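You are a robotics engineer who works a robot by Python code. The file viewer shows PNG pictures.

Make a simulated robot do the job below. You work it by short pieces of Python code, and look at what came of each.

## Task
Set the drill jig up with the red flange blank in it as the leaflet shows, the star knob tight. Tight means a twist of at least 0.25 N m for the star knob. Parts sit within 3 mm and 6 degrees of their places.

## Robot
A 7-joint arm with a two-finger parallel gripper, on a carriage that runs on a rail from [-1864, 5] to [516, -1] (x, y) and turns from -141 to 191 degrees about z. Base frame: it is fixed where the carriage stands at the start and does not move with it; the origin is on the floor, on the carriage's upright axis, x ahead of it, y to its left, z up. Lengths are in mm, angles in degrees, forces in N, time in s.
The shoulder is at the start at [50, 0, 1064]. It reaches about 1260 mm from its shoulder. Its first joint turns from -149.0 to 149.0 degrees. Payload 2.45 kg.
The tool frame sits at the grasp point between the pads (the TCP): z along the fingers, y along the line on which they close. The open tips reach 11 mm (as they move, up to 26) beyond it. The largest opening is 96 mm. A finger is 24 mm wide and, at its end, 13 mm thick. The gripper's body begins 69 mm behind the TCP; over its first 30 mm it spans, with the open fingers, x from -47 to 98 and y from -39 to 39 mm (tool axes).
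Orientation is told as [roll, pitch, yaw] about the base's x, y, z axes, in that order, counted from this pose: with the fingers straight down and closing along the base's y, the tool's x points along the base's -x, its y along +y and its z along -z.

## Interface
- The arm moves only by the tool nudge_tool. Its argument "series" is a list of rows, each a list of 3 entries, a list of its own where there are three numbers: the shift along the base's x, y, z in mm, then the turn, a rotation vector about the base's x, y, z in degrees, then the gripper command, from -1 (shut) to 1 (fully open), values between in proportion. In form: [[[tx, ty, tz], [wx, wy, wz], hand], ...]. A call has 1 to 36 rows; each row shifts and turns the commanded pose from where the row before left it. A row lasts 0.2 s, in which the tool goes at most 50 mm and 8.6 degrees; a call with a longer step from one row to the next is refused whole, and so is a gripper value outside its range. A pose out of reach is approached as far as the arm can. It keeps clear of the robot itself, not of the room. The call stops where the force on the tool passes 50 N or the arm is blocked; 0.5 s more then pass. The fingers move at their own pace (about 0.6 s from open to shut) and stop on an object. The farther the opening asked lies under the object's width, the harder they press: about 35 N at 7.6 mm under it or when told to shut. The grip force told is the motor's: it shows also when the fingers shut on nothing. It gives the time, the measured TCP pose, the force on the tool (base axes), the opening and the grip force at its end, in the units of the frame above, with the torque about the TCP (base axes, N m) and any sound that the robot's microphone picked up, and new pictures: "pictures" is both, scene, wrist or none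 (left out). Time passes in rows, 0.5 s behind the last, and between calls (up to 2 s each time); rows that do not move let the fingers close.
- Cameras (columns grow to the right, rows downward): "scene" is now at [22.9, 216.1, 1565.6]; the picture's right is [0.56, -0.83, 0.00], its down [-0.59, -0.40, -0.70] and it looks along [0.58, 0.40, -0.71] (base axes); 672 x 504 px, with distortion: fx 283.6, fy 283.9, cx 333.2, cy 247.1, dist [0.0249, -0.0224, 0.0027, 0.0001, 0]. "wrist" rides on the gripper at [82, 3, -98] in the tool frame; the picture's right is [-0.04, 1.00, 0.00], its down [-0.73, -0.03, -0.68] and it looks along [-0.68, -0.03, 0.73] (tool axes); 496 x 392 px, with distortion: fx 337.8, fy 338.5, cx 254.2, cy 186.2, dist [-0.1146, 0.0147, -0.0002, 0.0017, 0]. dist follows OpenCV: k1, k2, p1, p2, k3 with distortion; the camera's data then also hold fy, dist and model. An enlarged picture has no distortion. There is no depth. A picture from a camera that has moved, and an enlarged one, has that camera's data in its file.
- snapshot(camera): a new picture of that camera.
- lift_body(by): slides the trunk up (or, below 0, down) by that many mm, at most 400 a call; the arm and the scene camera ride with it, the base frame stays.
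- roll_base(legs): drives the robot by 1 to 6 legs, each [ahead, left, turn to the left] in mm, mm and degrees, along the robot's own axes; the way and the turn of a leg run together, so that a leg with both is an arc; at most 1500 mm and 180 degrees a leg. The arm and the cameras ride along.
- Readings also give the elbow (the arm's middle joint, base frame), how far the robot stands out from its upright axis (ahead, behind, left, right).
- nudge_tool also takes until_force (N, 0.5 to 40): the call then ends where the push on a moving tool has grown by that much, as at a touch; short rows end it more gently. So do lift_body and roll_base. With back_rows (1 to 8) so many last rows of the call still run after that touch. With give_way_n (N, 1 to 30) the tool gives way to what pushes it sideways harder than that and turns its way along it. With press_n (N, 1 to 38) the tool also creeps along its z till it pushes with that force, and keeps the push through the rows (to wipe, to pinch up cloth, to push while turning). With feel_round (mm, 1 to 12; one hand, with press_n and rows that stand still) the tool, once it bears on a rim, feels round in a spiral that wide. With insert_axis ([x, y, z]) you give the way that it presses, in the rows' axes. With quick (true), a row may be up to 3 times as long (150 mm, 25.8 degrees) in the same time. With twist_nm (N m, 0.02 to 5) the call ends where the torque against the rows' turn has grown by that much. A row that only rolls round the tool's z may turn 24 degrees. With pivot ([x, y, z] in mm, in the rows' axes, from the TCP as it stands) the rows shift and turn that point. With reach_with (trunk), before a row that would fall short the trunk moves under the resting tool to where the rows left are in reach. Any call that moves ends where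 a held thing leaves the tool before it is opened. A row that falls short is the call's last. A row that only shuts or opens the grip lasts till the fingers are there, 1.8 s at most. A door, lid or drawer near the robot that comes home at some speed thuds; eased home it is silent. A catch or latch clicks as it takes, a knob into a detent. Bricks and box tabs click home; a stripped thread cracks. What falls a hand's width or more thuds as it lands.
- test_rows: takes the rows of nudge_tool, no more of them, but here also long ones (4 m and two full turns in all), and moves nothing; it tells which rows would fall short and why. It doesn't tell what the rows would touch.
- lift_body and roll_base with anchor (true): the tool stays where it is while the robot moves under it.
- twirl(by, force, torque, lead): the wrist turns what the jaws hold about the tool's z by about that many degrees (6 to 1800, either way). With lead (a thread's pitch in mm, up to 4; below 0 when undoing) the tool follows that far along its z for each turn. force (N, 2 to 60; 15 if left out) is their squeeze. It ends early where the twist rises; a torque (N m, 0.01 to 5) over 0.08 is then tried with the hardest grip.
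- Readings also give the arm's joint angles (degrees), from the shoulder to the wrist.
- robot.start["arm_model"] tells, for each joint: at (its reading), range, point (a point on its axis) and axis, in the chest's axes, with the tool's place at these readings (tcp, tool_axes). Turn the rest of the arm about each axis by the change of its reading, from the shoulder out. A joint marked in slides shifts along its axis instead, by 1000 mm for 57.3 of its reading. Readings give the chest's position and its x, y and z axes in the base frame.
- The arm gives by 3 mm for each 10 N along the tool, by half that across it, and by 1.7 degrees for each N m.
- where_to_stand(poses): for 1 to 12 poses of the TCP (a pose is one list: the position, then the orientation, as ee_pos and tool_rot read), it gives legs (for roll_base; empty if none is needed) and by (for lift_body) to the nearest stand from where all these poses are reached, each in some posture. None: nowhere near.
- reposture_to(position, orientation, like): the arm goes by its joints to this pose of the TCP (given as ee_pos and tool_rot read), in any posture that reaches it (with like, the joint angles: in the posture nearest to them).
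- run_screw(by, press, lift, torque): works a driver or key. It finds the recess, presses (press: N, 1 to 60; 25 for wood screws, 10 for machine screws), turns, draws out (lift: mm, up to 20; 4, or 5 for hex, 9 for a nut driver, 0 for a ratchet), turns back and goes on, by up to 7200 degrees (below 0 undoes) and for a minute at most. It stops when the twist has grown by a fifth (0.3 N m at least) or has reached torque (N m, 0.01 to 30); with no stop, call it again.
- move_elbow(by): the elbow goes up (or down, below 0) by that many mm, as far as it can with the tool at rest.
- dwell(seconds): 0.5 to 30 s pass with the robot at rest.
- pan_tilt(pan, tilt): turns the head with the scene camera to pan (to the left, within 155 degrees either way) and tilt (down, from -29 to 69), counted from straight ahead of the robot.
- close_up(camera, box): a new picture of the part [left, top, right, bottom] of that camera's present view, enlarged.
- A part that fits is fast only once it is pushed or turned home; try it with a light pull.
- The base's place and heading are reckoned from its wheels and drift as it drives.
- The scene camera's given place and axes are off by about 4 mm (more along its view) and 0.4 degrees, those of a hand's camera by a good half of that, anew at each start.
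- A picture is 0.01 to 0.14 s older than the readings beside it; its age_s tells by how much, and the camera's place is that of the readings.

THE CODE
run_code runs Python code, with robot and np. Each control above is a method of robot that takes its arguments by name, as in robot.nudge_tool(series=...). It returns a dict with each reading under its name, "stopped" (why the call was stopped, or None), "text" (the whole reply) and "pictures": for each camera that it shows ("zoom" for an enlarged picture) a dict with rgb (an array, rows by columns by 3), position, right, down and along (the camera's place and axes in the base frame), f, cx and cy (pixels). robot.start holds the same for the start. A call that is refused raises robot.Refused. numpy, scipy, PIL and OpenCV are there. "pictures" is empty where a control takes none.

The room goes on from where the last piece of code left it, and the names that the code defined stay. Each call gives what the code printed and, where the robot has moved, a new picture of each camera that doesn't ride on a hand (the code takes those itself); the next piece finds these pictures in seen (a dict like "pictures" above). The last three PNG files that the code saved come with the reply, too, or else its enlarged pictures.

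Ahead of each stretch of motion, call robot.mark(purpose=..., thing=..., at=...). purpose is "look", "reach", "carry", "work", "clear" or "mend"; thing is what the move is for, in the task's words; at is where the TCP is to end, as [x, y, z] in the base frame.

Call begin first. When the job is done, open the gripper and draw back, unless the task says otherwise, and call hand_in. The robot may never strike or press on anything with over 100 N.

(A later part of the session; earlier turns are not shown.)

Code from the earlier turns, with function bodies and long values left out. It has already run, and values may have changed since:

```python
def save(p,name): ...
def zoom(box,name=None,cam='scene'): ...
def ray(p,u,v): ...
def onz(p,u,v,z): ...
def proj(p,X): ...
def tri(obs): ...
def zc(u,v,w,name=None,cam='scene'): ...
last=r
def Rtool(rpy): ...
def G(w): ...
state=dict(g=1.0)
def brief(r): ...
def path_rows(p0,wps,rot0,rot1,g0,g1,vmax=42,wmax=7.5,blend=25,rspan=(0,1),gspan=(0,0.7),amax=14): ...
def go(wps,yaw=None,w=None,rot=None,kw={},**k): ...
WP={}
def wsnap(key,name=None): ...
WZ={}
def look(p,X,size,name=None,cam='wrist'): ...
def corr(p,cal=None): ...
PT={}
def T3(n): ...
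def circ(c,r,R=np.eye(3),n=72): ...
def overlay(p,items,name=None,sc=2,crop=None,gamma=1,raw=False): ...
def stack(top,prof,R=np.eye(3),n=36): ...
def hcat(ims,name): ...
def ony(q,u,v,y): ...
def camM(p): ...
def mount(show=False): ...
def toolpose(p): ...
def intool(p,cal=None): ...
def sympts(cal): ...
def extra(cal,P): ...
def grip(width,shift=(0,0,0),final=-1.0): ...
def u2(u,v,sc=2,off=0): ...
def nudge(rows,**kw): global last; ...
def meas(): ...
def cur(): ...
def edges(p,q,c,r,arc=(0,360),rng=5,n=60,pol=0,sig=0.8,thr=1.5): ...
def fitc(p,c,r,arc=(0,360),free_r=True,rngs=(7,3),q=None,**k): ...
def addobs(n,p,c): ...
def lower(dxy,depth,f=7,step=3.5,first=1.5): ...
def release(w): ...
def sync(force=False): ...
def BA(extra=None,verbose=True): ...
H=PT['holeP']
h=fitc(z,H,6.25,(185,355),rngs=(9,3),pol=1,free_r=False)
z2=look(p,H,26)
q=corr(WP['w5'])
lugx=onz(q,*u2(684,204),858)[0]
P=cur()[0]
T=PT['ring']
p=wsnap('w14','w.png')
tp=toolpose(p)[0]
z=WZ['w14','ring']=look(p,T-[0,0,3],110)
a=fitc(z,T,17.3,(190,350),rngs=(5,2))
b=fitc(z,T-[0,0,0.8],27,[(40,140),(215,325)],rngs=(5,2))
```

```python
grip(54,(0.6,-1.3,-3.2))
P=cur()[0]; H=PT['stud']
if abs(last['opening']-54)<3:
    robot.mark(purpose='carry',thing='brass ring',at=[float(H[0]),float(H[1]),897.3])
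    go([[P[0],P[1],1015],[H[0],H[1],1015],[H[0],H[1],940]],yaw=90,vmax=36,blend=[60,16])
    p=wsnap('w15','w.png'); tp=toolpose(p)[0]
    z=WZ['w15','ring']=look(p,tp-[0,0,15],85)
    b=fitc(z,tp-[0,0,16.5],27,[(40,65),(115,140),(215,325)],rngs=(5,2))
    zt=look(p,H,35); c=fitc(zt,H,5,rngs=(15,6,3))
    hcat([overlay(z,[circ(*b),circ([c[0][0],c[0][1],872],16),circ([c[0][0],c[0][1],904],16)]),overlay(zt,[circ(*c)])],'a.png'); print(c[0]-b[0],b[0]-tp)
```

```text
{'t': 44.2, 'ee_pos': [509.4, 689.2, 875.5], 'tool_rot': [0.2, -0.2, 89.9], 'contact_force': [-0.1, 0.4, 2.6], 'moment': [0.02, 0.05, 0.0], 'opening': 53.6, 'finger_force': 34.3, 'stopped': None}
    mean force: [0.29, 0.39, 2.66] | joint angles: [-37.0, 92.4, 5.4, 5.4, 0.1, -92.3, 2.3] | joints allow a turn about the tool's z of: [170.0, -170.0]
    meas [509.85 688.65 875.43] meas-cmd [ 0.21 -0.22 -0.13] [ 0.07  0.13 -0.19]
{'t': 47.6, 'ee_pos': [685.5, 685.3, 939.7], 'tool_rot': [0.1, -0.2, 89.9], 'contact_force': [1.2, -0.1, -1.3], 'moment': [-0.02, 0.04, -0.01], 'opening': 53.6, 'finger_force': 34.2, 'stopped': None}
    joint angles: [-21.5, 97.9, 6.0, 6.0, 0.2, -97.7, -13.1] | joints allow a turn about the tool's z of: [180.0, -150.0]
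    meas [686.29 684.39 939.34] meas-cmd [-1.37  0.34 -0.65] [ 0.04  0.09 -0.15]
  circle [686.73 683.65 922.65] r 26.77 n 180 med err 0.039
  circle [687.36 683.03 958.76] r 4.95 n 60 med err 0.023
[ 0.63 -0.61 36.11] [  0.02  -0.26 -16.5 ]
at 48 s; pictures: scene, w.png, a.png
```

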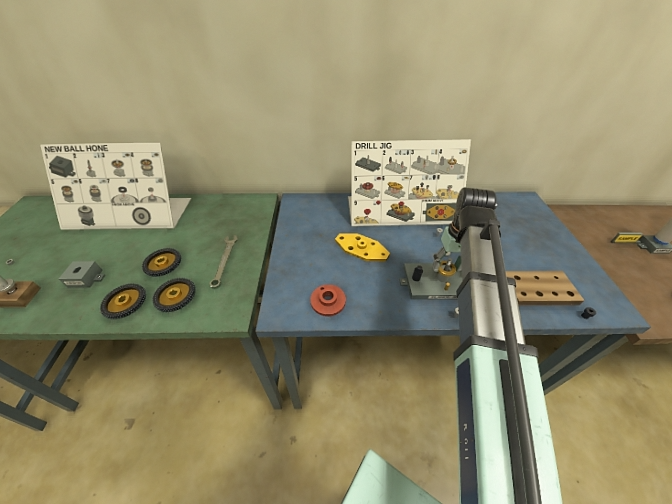

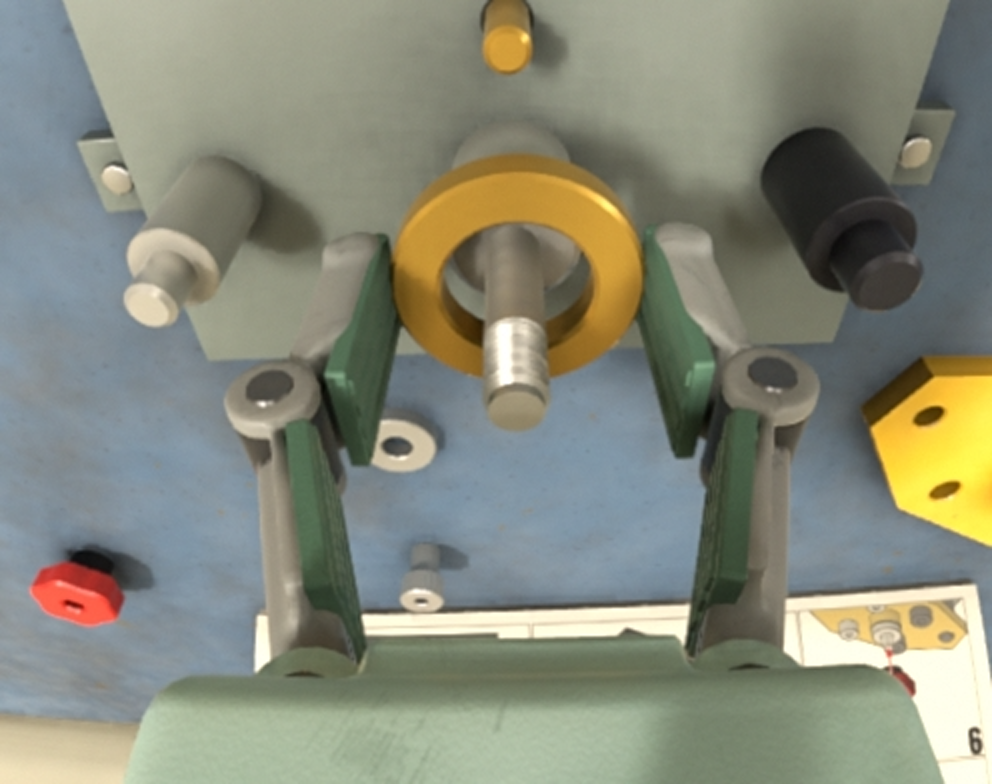

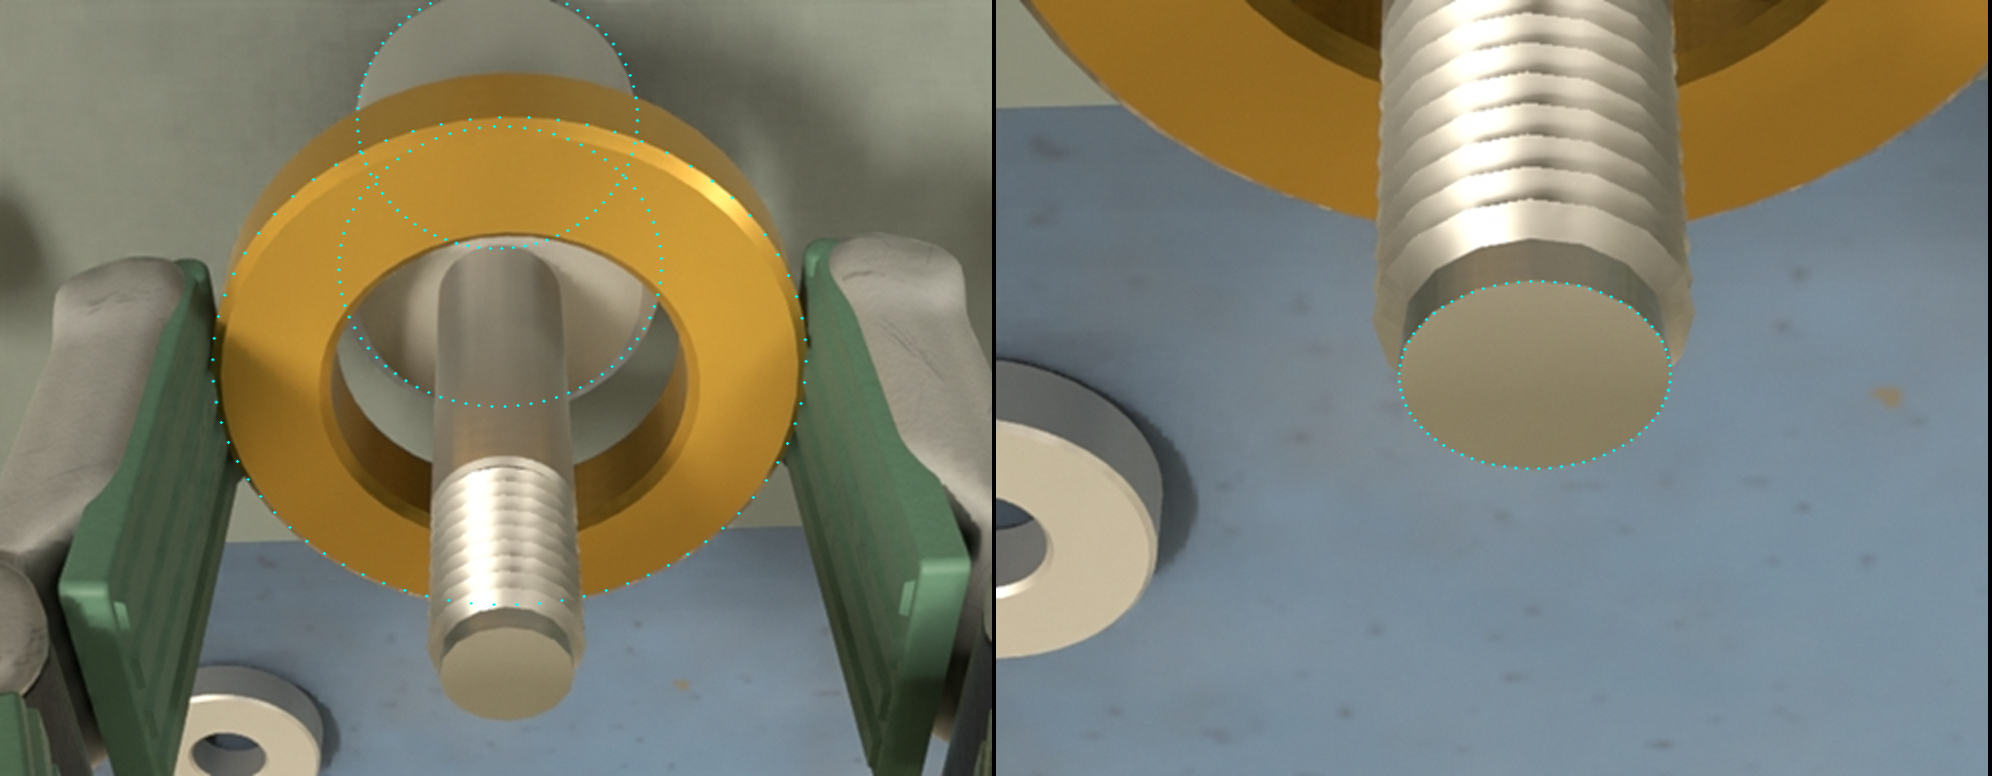

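```python
addobs('stud',zt,c[0])
zb=look(p,[H[0],H[1],880],60); cb=fitc(zb,[c[0][0],c[0][1],872],16,(200,340),rngs=(6,3))
zr=look(p,tp-[0,0,18],62)
b1=fitc(zr,tp-[0,0,16.7],27,[(30,62),(118,150)],rngs=(4,2),free_r=False)
b2=fitc(zr,tp-[0,0,24.5],27,[(200,340)],rngs=(4,2),free_r=False)
b3=fitc(zr,tp-[0,0,16.7],16.4,[(200,245),(295,340)],rngs=(4,2),free_r=True)
b4=fitc(zr,tp-[0,0,24.5],16.4,[(10,55),(125,170)],rngs=(4,2),free_r=True)
b5=fitc(zr,[c[0][0],c[0][1],904],16,[(10,55),(125,170)],rngs=(4,2),free_r=False)
hcat([overlay(zb,[circ(*cb)]),overlay(zr,[circ(*k) for k in(b1,b2,b3,b4,b5)])],'a.png'); print(tp)
```

```text
circle [687.5  683.58 872.  ] r 16.03 n 60 med err 0.030
  circle [686.85 683.6  922.45] r 27.00 n 120 med err 0.075
  circle [686.72 683.98 914.65] r 27.00 n 40 med err 0.033
  circle [686.75 683.91 922.45] r 16.19 n 120 med err 0.015
  circle [686.77 683.9  914.65] r 16.20 n 120 med err 0.002
  circle [686.97 683.51 904.  ] r 16.00 n 109 med err 0.114
[686.71 683.9  939.15]
at 48 s; pictures: a.png
```

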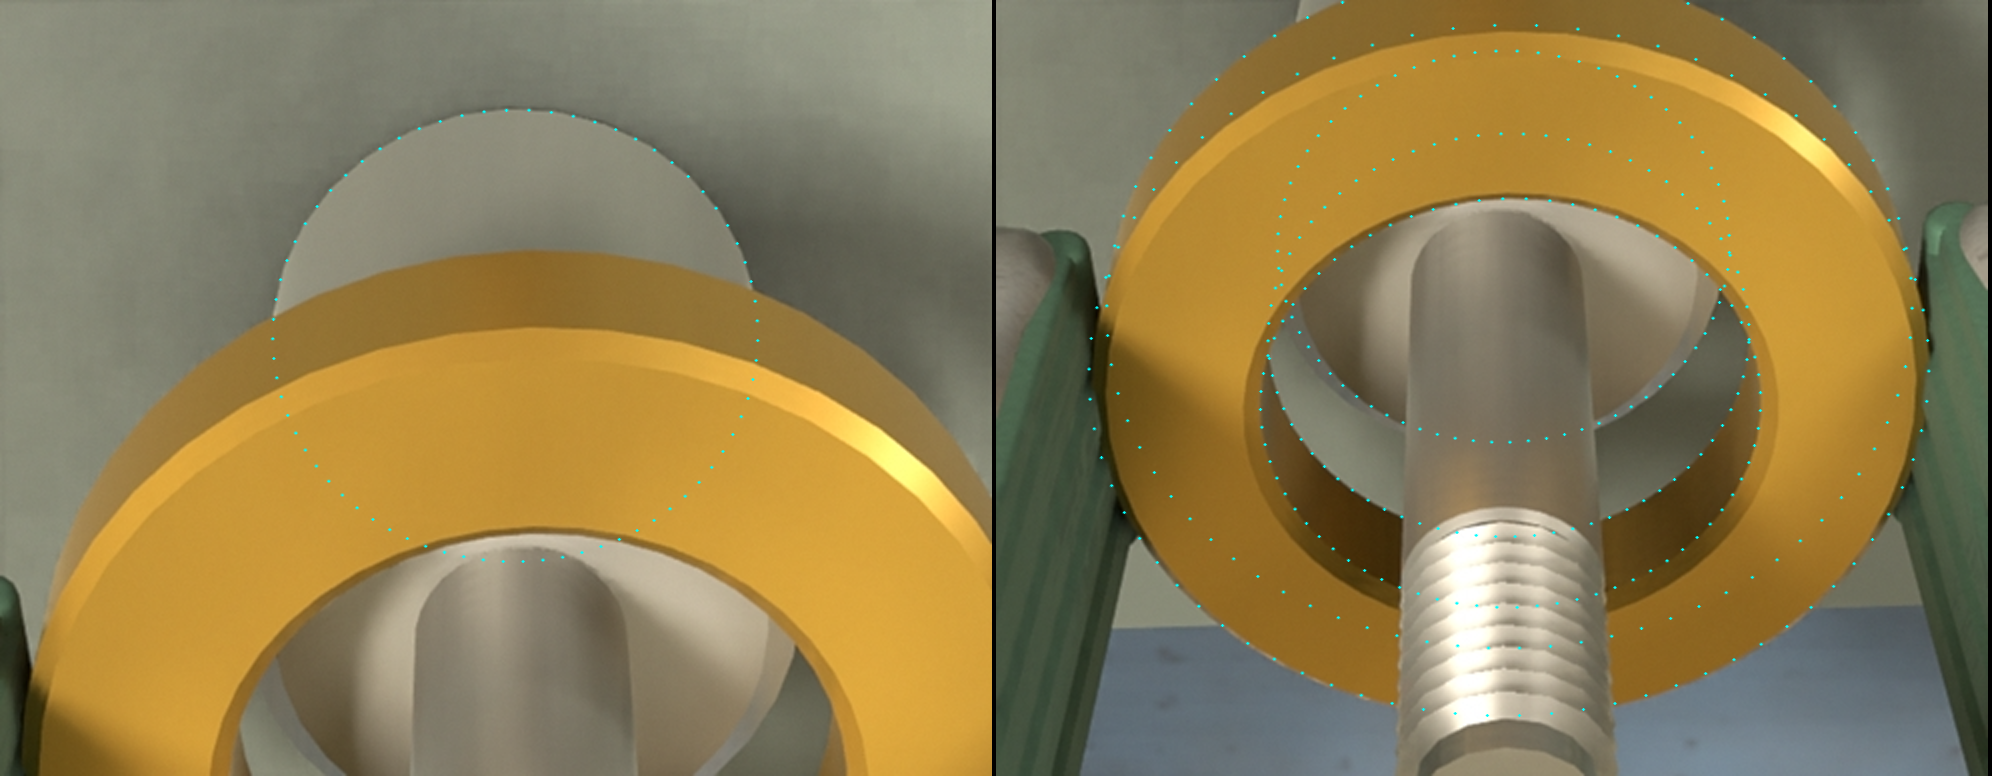

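```python
lower((0.7,-0.2),41.5,f=8,step=4.8,first=3)
p=wsnap('w16','w.png')
```

```text
{'t': 51.1, 'ee_pos': [688.5, 684.2, 897.3], 'tool_rot': [0.2, -0.3, 89.8], 'contact_force': [-0.6, 0.7, 1.2], 'moment': [0.06, 0.03, 0.02], 'opening': 53.6, 'finger_force': 34.0, 'stopped': "stopped in row 14: the force on the tool changed by as much as was asked; the commanded pose now lies on the row's line, as far along as the tool got"}
    joint angles: [-21.4, 94.3, 5.8, 5.8, 0.2, -94.1, -13.3] | joints allow a turn about the tool's z of: [180.0, -150.0] | stopped in row 14: the force on the tool changed by as much as was asked; the commanded pose now lies on the row's line, as far along as the tool got
    meas [687.51 683.41 897.67] meas-cmd [-0.23 -0.6   3.46] [ 0.25  0.08 -0.1 ]
at 51 s; pictures: scene, w.png
```

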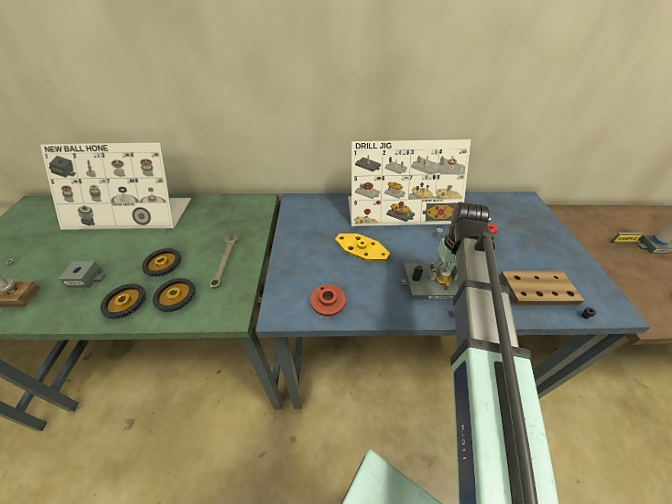

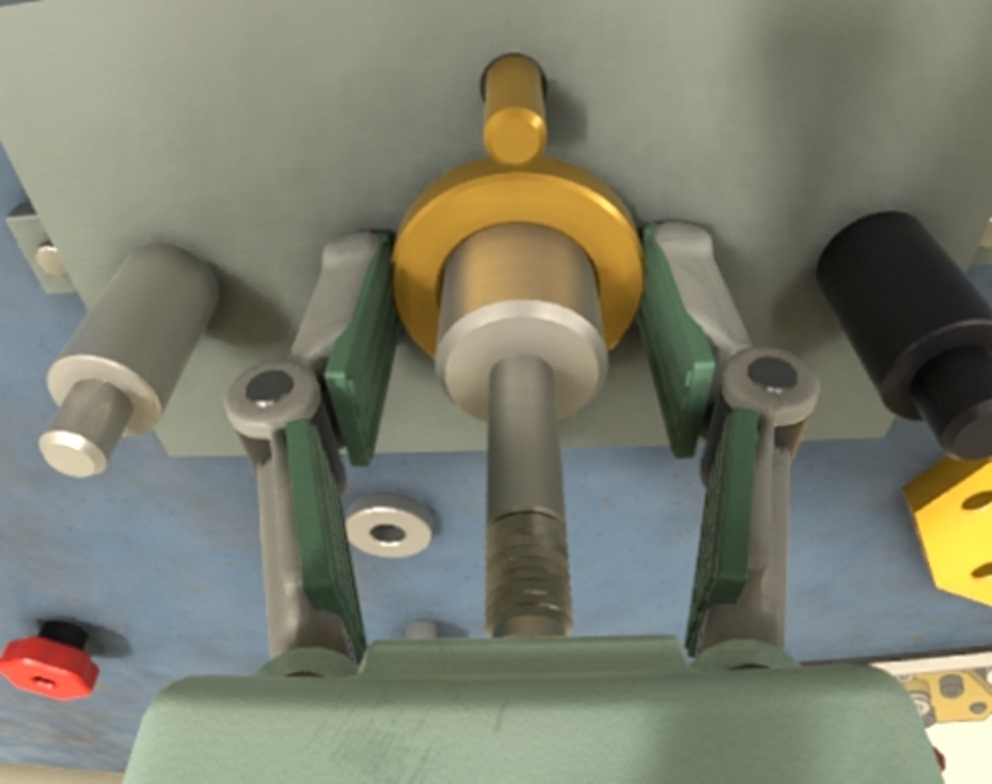

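```python
zp=WZ['w16','pin']=look(p,PT['holeP']+[0,0,18],40); cp=fitc(zp,PT['holeP']+[0,0,24],4.96,(10,170),rngs=(9,3),free_r=False)
zb=look(p,[H[0],H[1],900],50); cb=fitc(zb,[H[0],H[1],904],16,(185,355),rngs=(6,3))
hcat([overlay(zp,[circ(*cp),circ(PT['holeP'],6.25)]),overlay(zb,[circ(*cb)])],'b.png')
P=cur()[0]; T=PT['fl_hub']
robot.mark(purpose='clear',thing='brass ring',at=[float(P[0]),float(P[1]),1000])
release(66)
rows=path_rows(P,[[P[0],P[1],1015],[T[0],T[1],1000],[T[0],T[1],890]],cur()[1],Rtool([0,0,-40]),state['g'],G(72),blend=[25,55],vmax=42,wmax=8.3,rspan=(0.2,0.92),gspan=(0.3,0.5))
print(len(rows),robot.test_rows(series=rows)['text'])
```

```text
circle [688.04 643.92 895.87] r 4.96 n 38 med err 0.112
  circle [686.67 684.71 904.  ] r 16.30 n 57 med err 0.028
{'t': 51.9, 'ee_pos': [687.3, 683.2, 898.7], 'tool_rot': [0.2, -0.3, 89.8], 'contact_force': [0.4, 0.3, 0.6], 'moment': [-0.01, 0.01, 0.01], 'opening': 66.0, 'finger_force': 0.1, 'stopped': None}
    mean force: [-0.03, 0.21, 0.32] | joint angles: [-21.4, 94.3, 5.8, 5.8, 0.2, -94.1, -13.3] | joints allow a turn about the tool's z of: [180.0, -150.0]
    meas [688.06 682.97 898.15] meas-cmd [ 0.42 -0.77  0.48] [ 0.09  0.07 -0.  ]
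25 every row is in reach
at 52 s; pictures: scene, b.png
```

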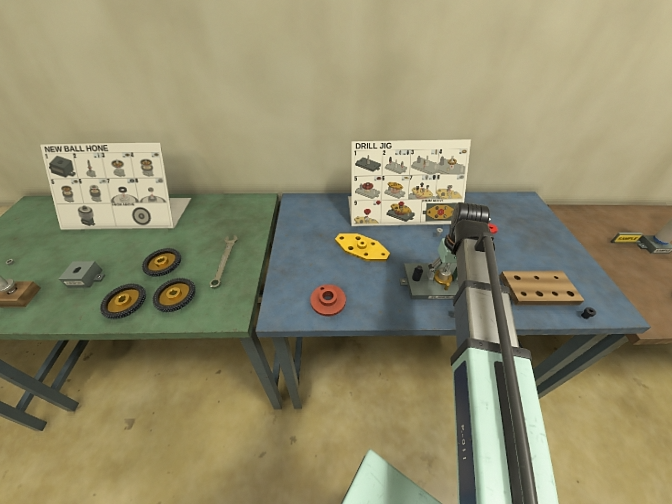

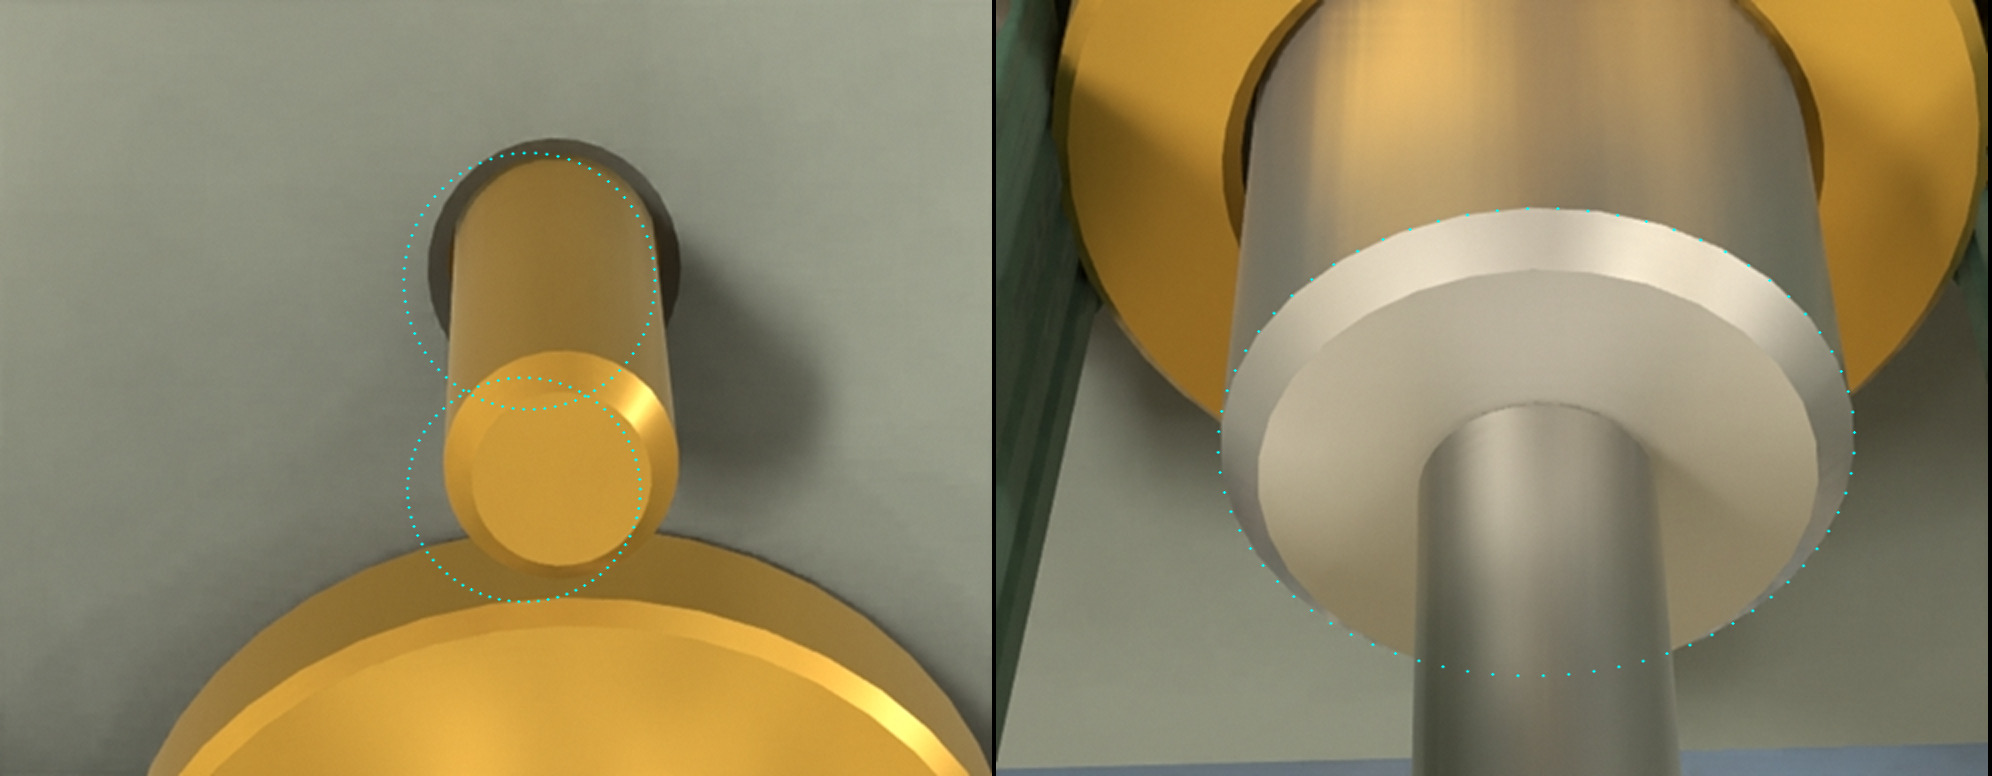

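```python
robot.mark(purpose='reach',thing='red flange blank',at=[float(T[0]),float(T[1]),888])
nudge(rows)
p=wsnap('w17','w.png'); tp=toolpose(p)[0]
z=WZ['w17','fl']=look(p,T-[0,0,3],80)
zh=WZ['w17','flh']=look(p,PT['fl_hole'],40)
hcat([overlay(z,[circ(T,16.5),circ(T,26)]),overlay(zh,[circ(PT['fl_hole'],6.5)])],'a.png')
```

```text
{'t': 57.3, 'ee_pos': [337.2, 619.0, 889.9], 'tool_rot': [-0.3, 0.1, -39.9], 'contact_force': [0.7, -0.1, -0.1], 'moment': [0.0, 0.01, 0.02], 'opening': 72.9, 'finger_force': 0.2, 'stopped': None}
    joint angles: [-53.6, 93.9, 4.4, 4.4, 0.3, -93.9, 148.8] | joints allow a turn about the tool's z of: [20.0, -320.0]
    meas [337.75 620.74 889.91] meas-cmd [ 1.61  0.81 -0.31] [-0.04  0.3   0.  ]
at 57 s; pictures: scene, w.png, a.png
```

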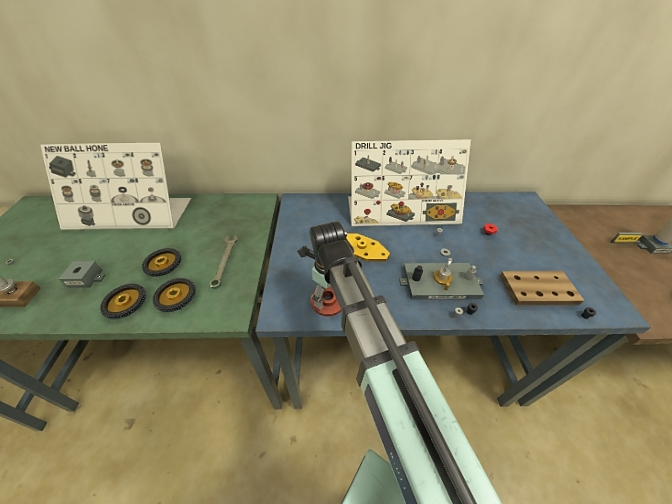

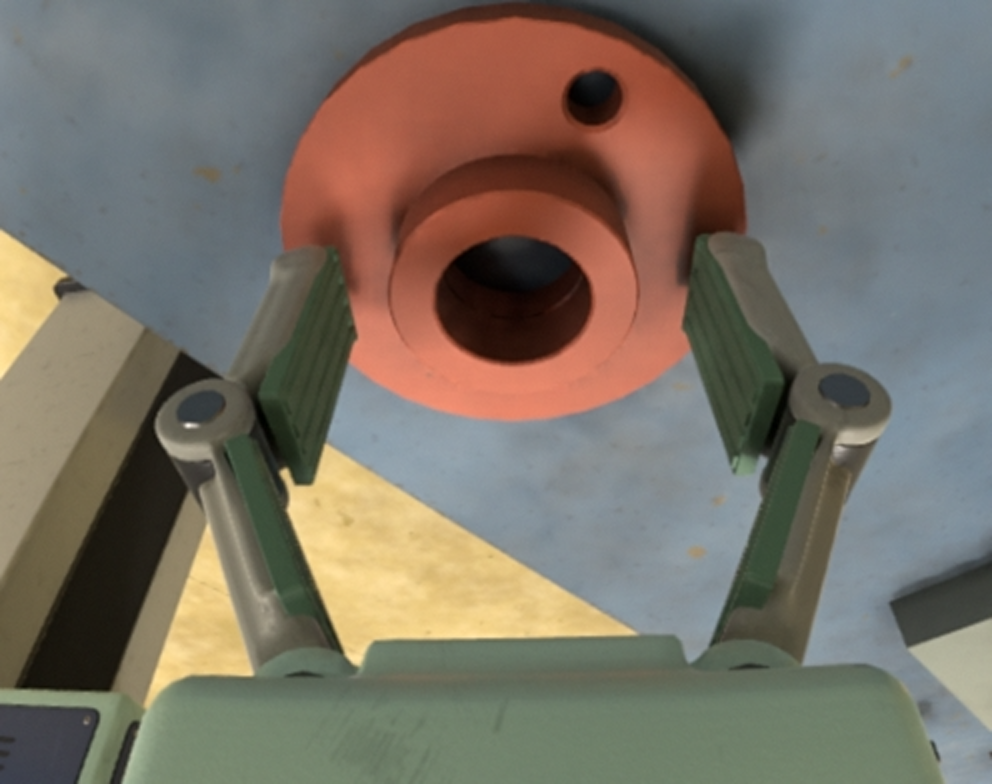

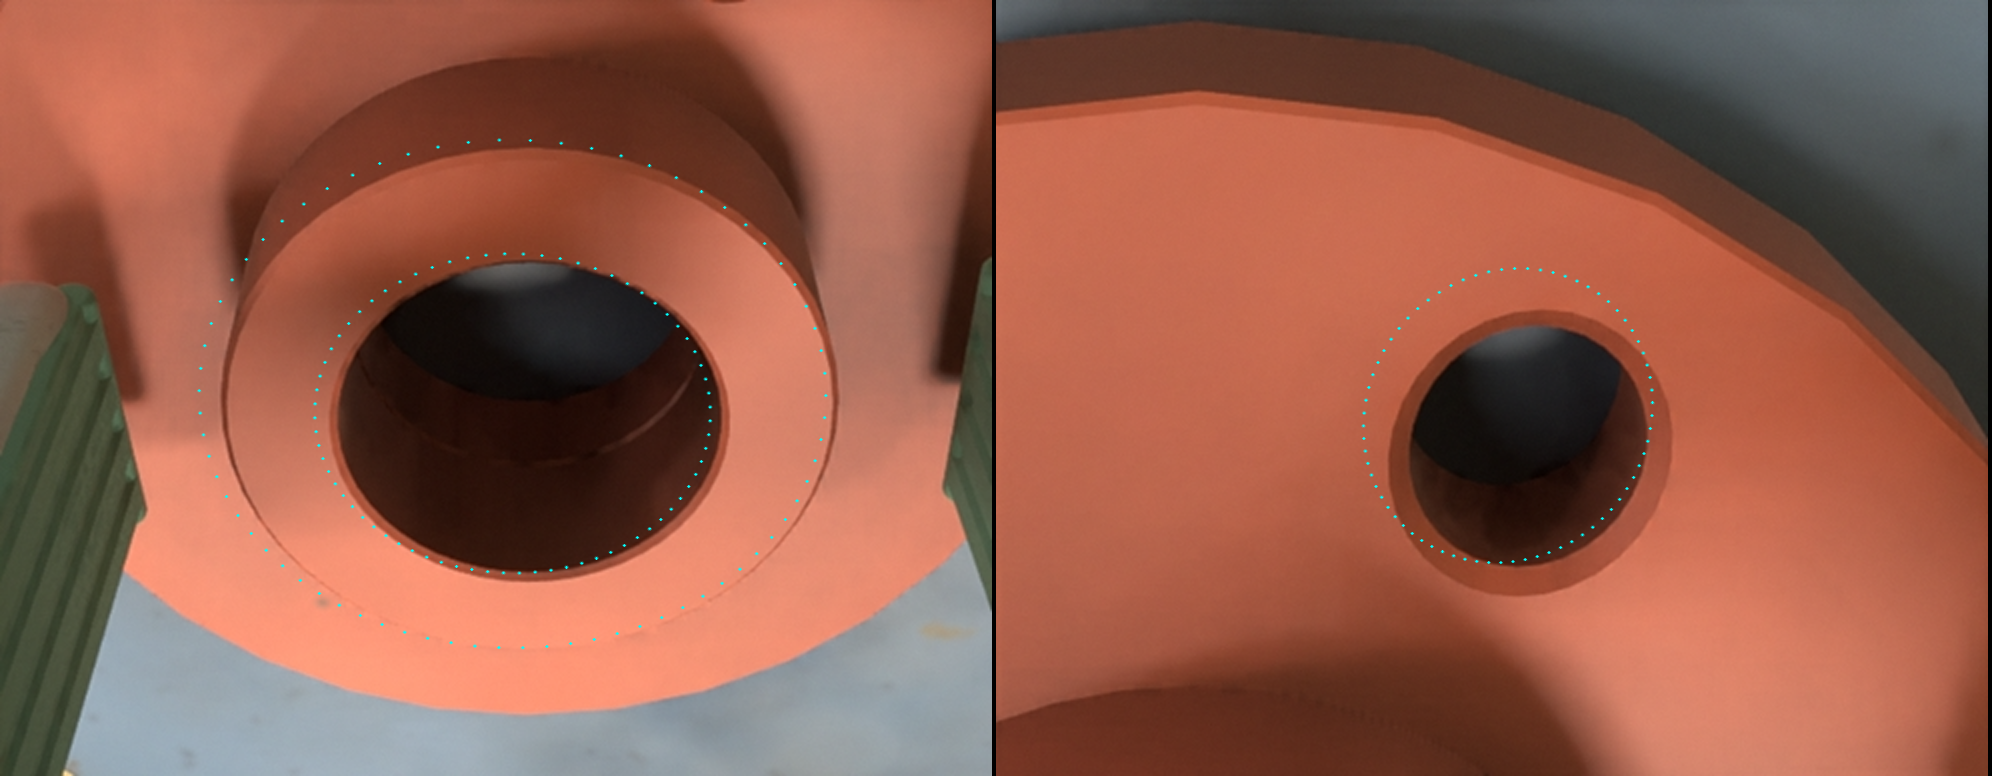

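```python
def measflange(p,zhub,guess=None,name='a.png'):
    tp,R=toolpose(p); q=corr(p)
    c0=(tp+R@guess[0]) if guess else onz(corr(z),*u2(529.5,418),zhub-0.5); h0=(tp+R@guess[1]) if guess else onz(corr(zh),*u2(1529,446,off=996),zhub-17)
    za=look(p,c0,66); zb=look(p,h0,36)
    a=fitc(za,c0,16.2,rngs=(12,5,2),pol=1); a2=fitc(za,a[0],25.5,(np.degrees(np.arctan2(R[1,0],R[0,0]))+np.array([-90,90])),rngs=(4,2))
    b=fitc(zb,h0,5.3,rngs=(18,6,2),pol=1)
    hcat([overlay(za,[circ(*a),circ(*a2)]),overlay(zb,[circ(*b)])],name)
    d=b[0]-a[0]; print('hole dist',np.linalg.norm(d[:2]),'az',np.degrees(np.arctan2(d[1],d[0])),'centre-tcp',a[0]-tp)
    return (R.T@(a[0]-tp),R.T@(b[0]-tp)),a[0]-tp
fg,d=measflange(p,878.4,name='b.png')
assert np.linalg.norm(d[:2])<4
grip(51,(d[0],d[1],-1.5))
p=wsnap('w18','w.png')
fg2,d=measflange(p,878.4,(np.array([0,0,fg[0][2]-1.3]),fg[1]-[fg[0][0],fg[0][1],1.3])); print(fg,fg2)
```

```text
circle [337.48 620.85 877.9 ] r 16.10 n 57 med err 0.003
  circle [337.12 620.89 877.9 ] r 25.50 n 60 med err 0.058
  circle [320.6  656.71 861.4 ] r 5.41 n 57 med err 0.002
hole dist 39.64027987121759 az 115.21624240076736 centre-tcp [ -0.56  -0.84 -12.01]
{'t': 58.8, 'ee_pos': [336.8, 619.2, 888.3], 'tool_rot': [-0.3, 0.2, -39.9], 'contact_force': [-0.5, 0.8, 0.5], 'moment': [-0.17, 0.07, 0.04], 'opening': 51.6, 'finger_force': 34.3, 'stopped': None}
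    mean force: [0.02, 0.1, 0.59] | joint angles: [-53.6, 93.8, 4.4, 4.4, 0.3, -93.8, 148.8] | joints allow a turn about the tool's z of: [20.0, -320.0]
    meas [336.6  619.71 888.21] meas-cmd [ 0.29  0.25 -0.37] [0.   0.33 0.04]
  circle [336.01 620.19 877.45] r 16.12 n 59 med err 0.002
  circle [335.61 620.45 877.45] r 25.40 n 60 med err 0.072
  circle [319.06 656.09 861.  ] r 5.41 n 59 med err 0.001
hole dist 39.703443034435175 az 115.26377929808328 centre-tcp [ -0.48   0.21 -10.71]
(array([-0.15, -0.96, 12.01]), array([35.78, 15.73, 28.58])) (array([ 0.44, -0.1 , 10.72]), array([36.4 , 16.62, 27.28]))
at 59 s; pictures: scene, b.png, w.png, a.png
```

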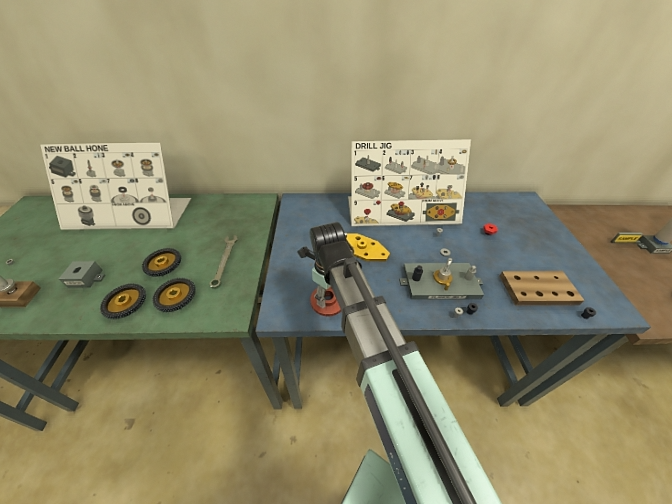

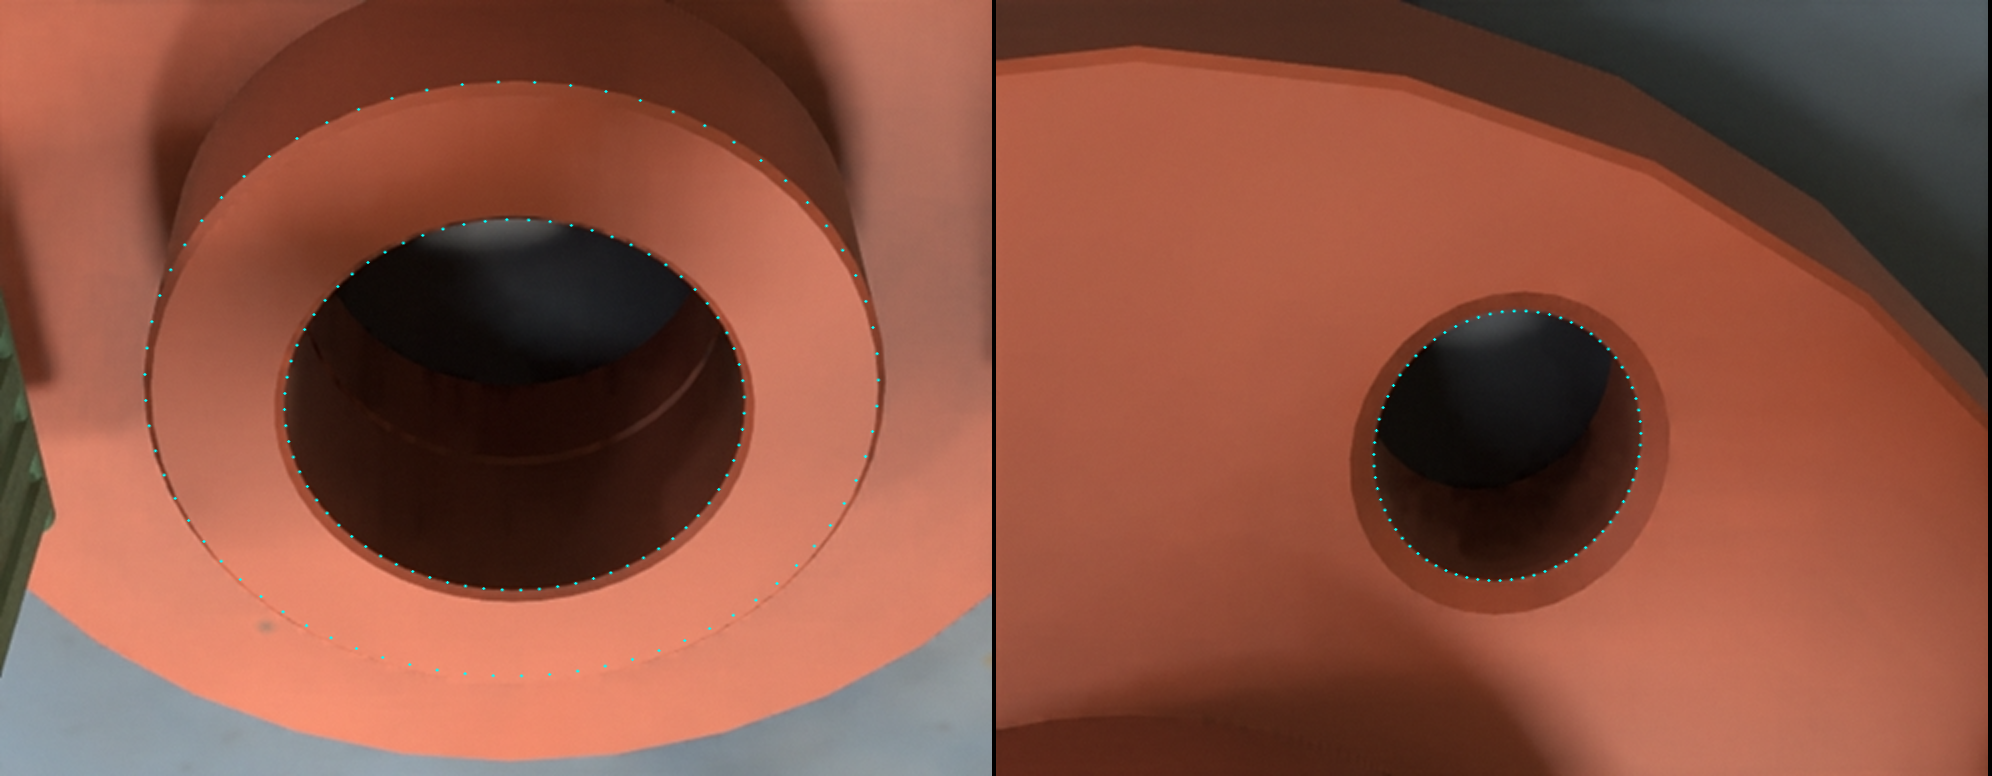

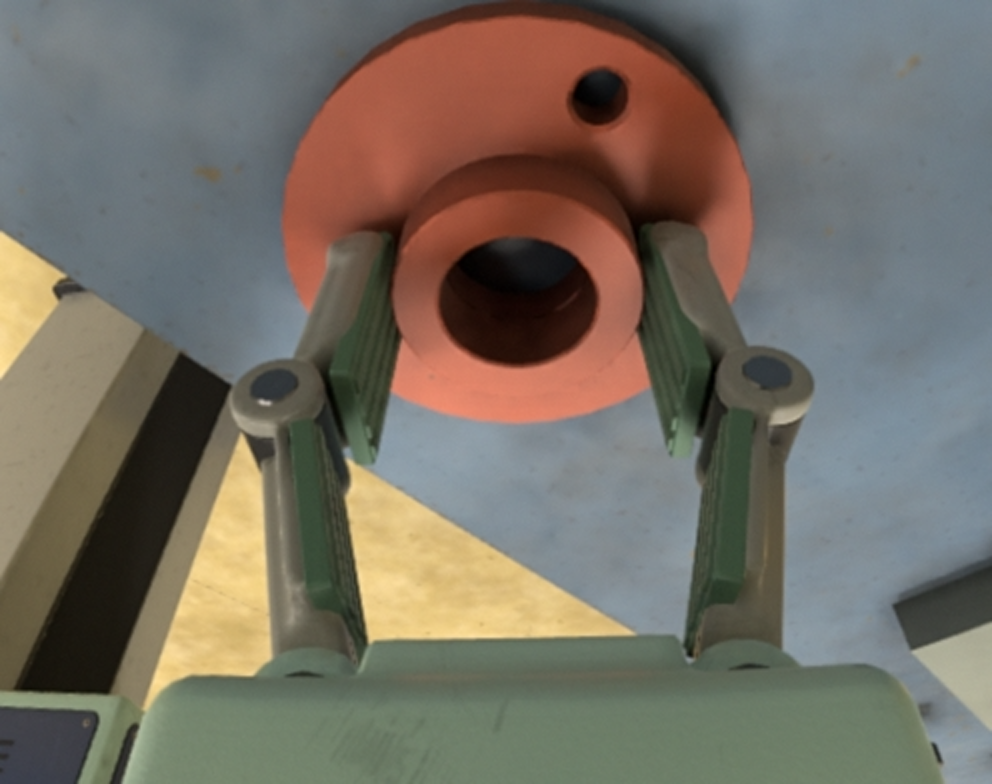

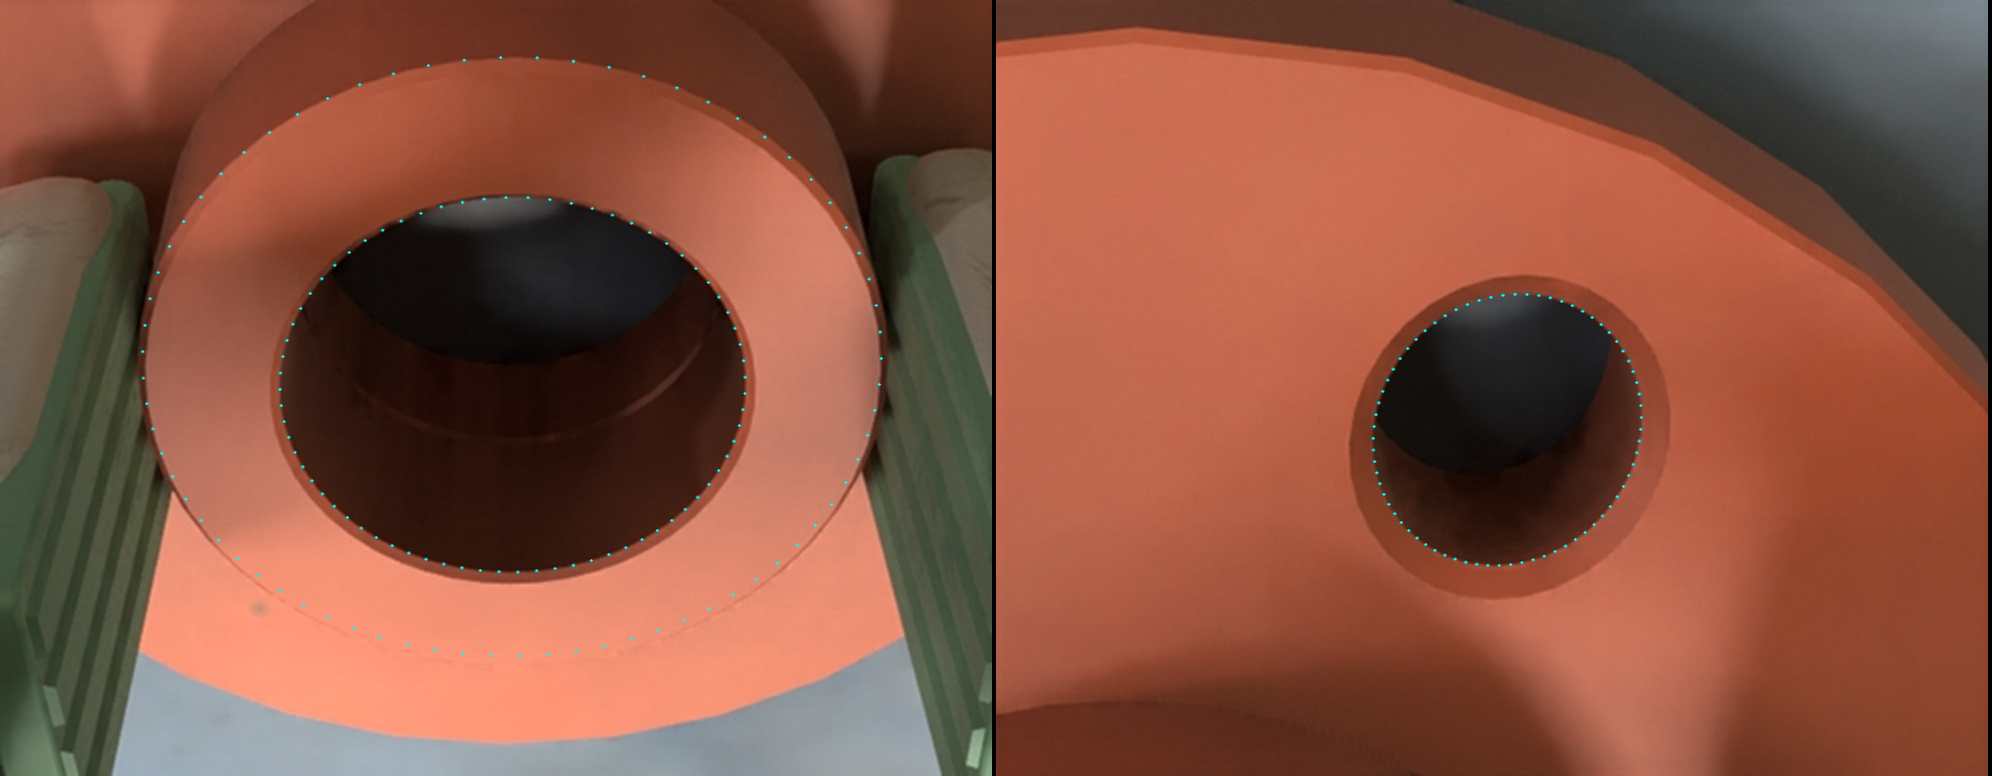

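```python
tp,R=toolpose(WP['w17']); addobs('fl_hub',z,tp+R@fg[0]+[0,0,.6]); addobs('fl_hole',zh,tp+R@fg[1]+[0,0,1])
P=cur()[0]; H=PT['stud']
robot.mark(purpose='carry',thing='red flange blank',at=[float(H[0]),float(H[1]),920])
rows=path_rows(P,[[P[0],P[1],1030],[H[0],H[1],1030],[H[0],H[1],952]],cur()[1],Rtool([0,0,114.5]),state['g'],state['g'],blend=[80,16],vmax=34,wmax=8.3,rspan=(0.03,0.86))
print(len(rows),robot.test_rows(series=rows)['text'],np.sum([r[1] for r in rows],0))
nudge(rows)
p=wsnap('w19','w.png'); tp,R=toolpose(p)
fg3,d=measflange(p,0,fg2); print(fg3)
zt=look(p,H,35); c=fitc(zt,H,5,rngs=(15,6,3)); hcat([overlay(zt,[circ(*c)])],'b.png')
```

```text
26 every row is in reach [  0.26  -0.05 154.49]
{'t': 64.4, 'ee_pos': [688.4, 685.1, 949.7], 'tool_rot': [0.0, -0.3, 114.5], 'contact_force': [-0.3, -0.2, -7.6], 'moment': [-0.01, -0.02, 0.02], 'opening': 51.6, 'finger_force': 34.2, 'stopped': None}
    joint angles: [-21.4, 98.9, 6.0, 6.0, 0.2, -98.6, -38.0] | joints allow a turn about the tool's z of: [210.0, -130.0]
    meas [688.93 684.78 950.31] meas-cmd [ 1.28  0.72 -1.69] [0.2  0.14 0.09]
  circle [689.38 684.11 939.93] r 16.27 n 52 med err 0.082
  circle [689.48 684.19 939.93] r 25.81 n 60 med err 0.023
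  circle [689.16 644.72 923.22] r 5.43 n 55 med err 0.013
hole dist 39.383412648965894 az -90.32321255426122 centre-tcp [  0.17  -0.5  -10.72]
(array([ 0.57,  0.04, 10.72]), array([36.36, 16.62, 27.28]))
  circle [688.01 683.41 958.76] r 4.96 n 60 med err 0.023
at 64 s; pictures: scene, w.png, a.png, b.png
```

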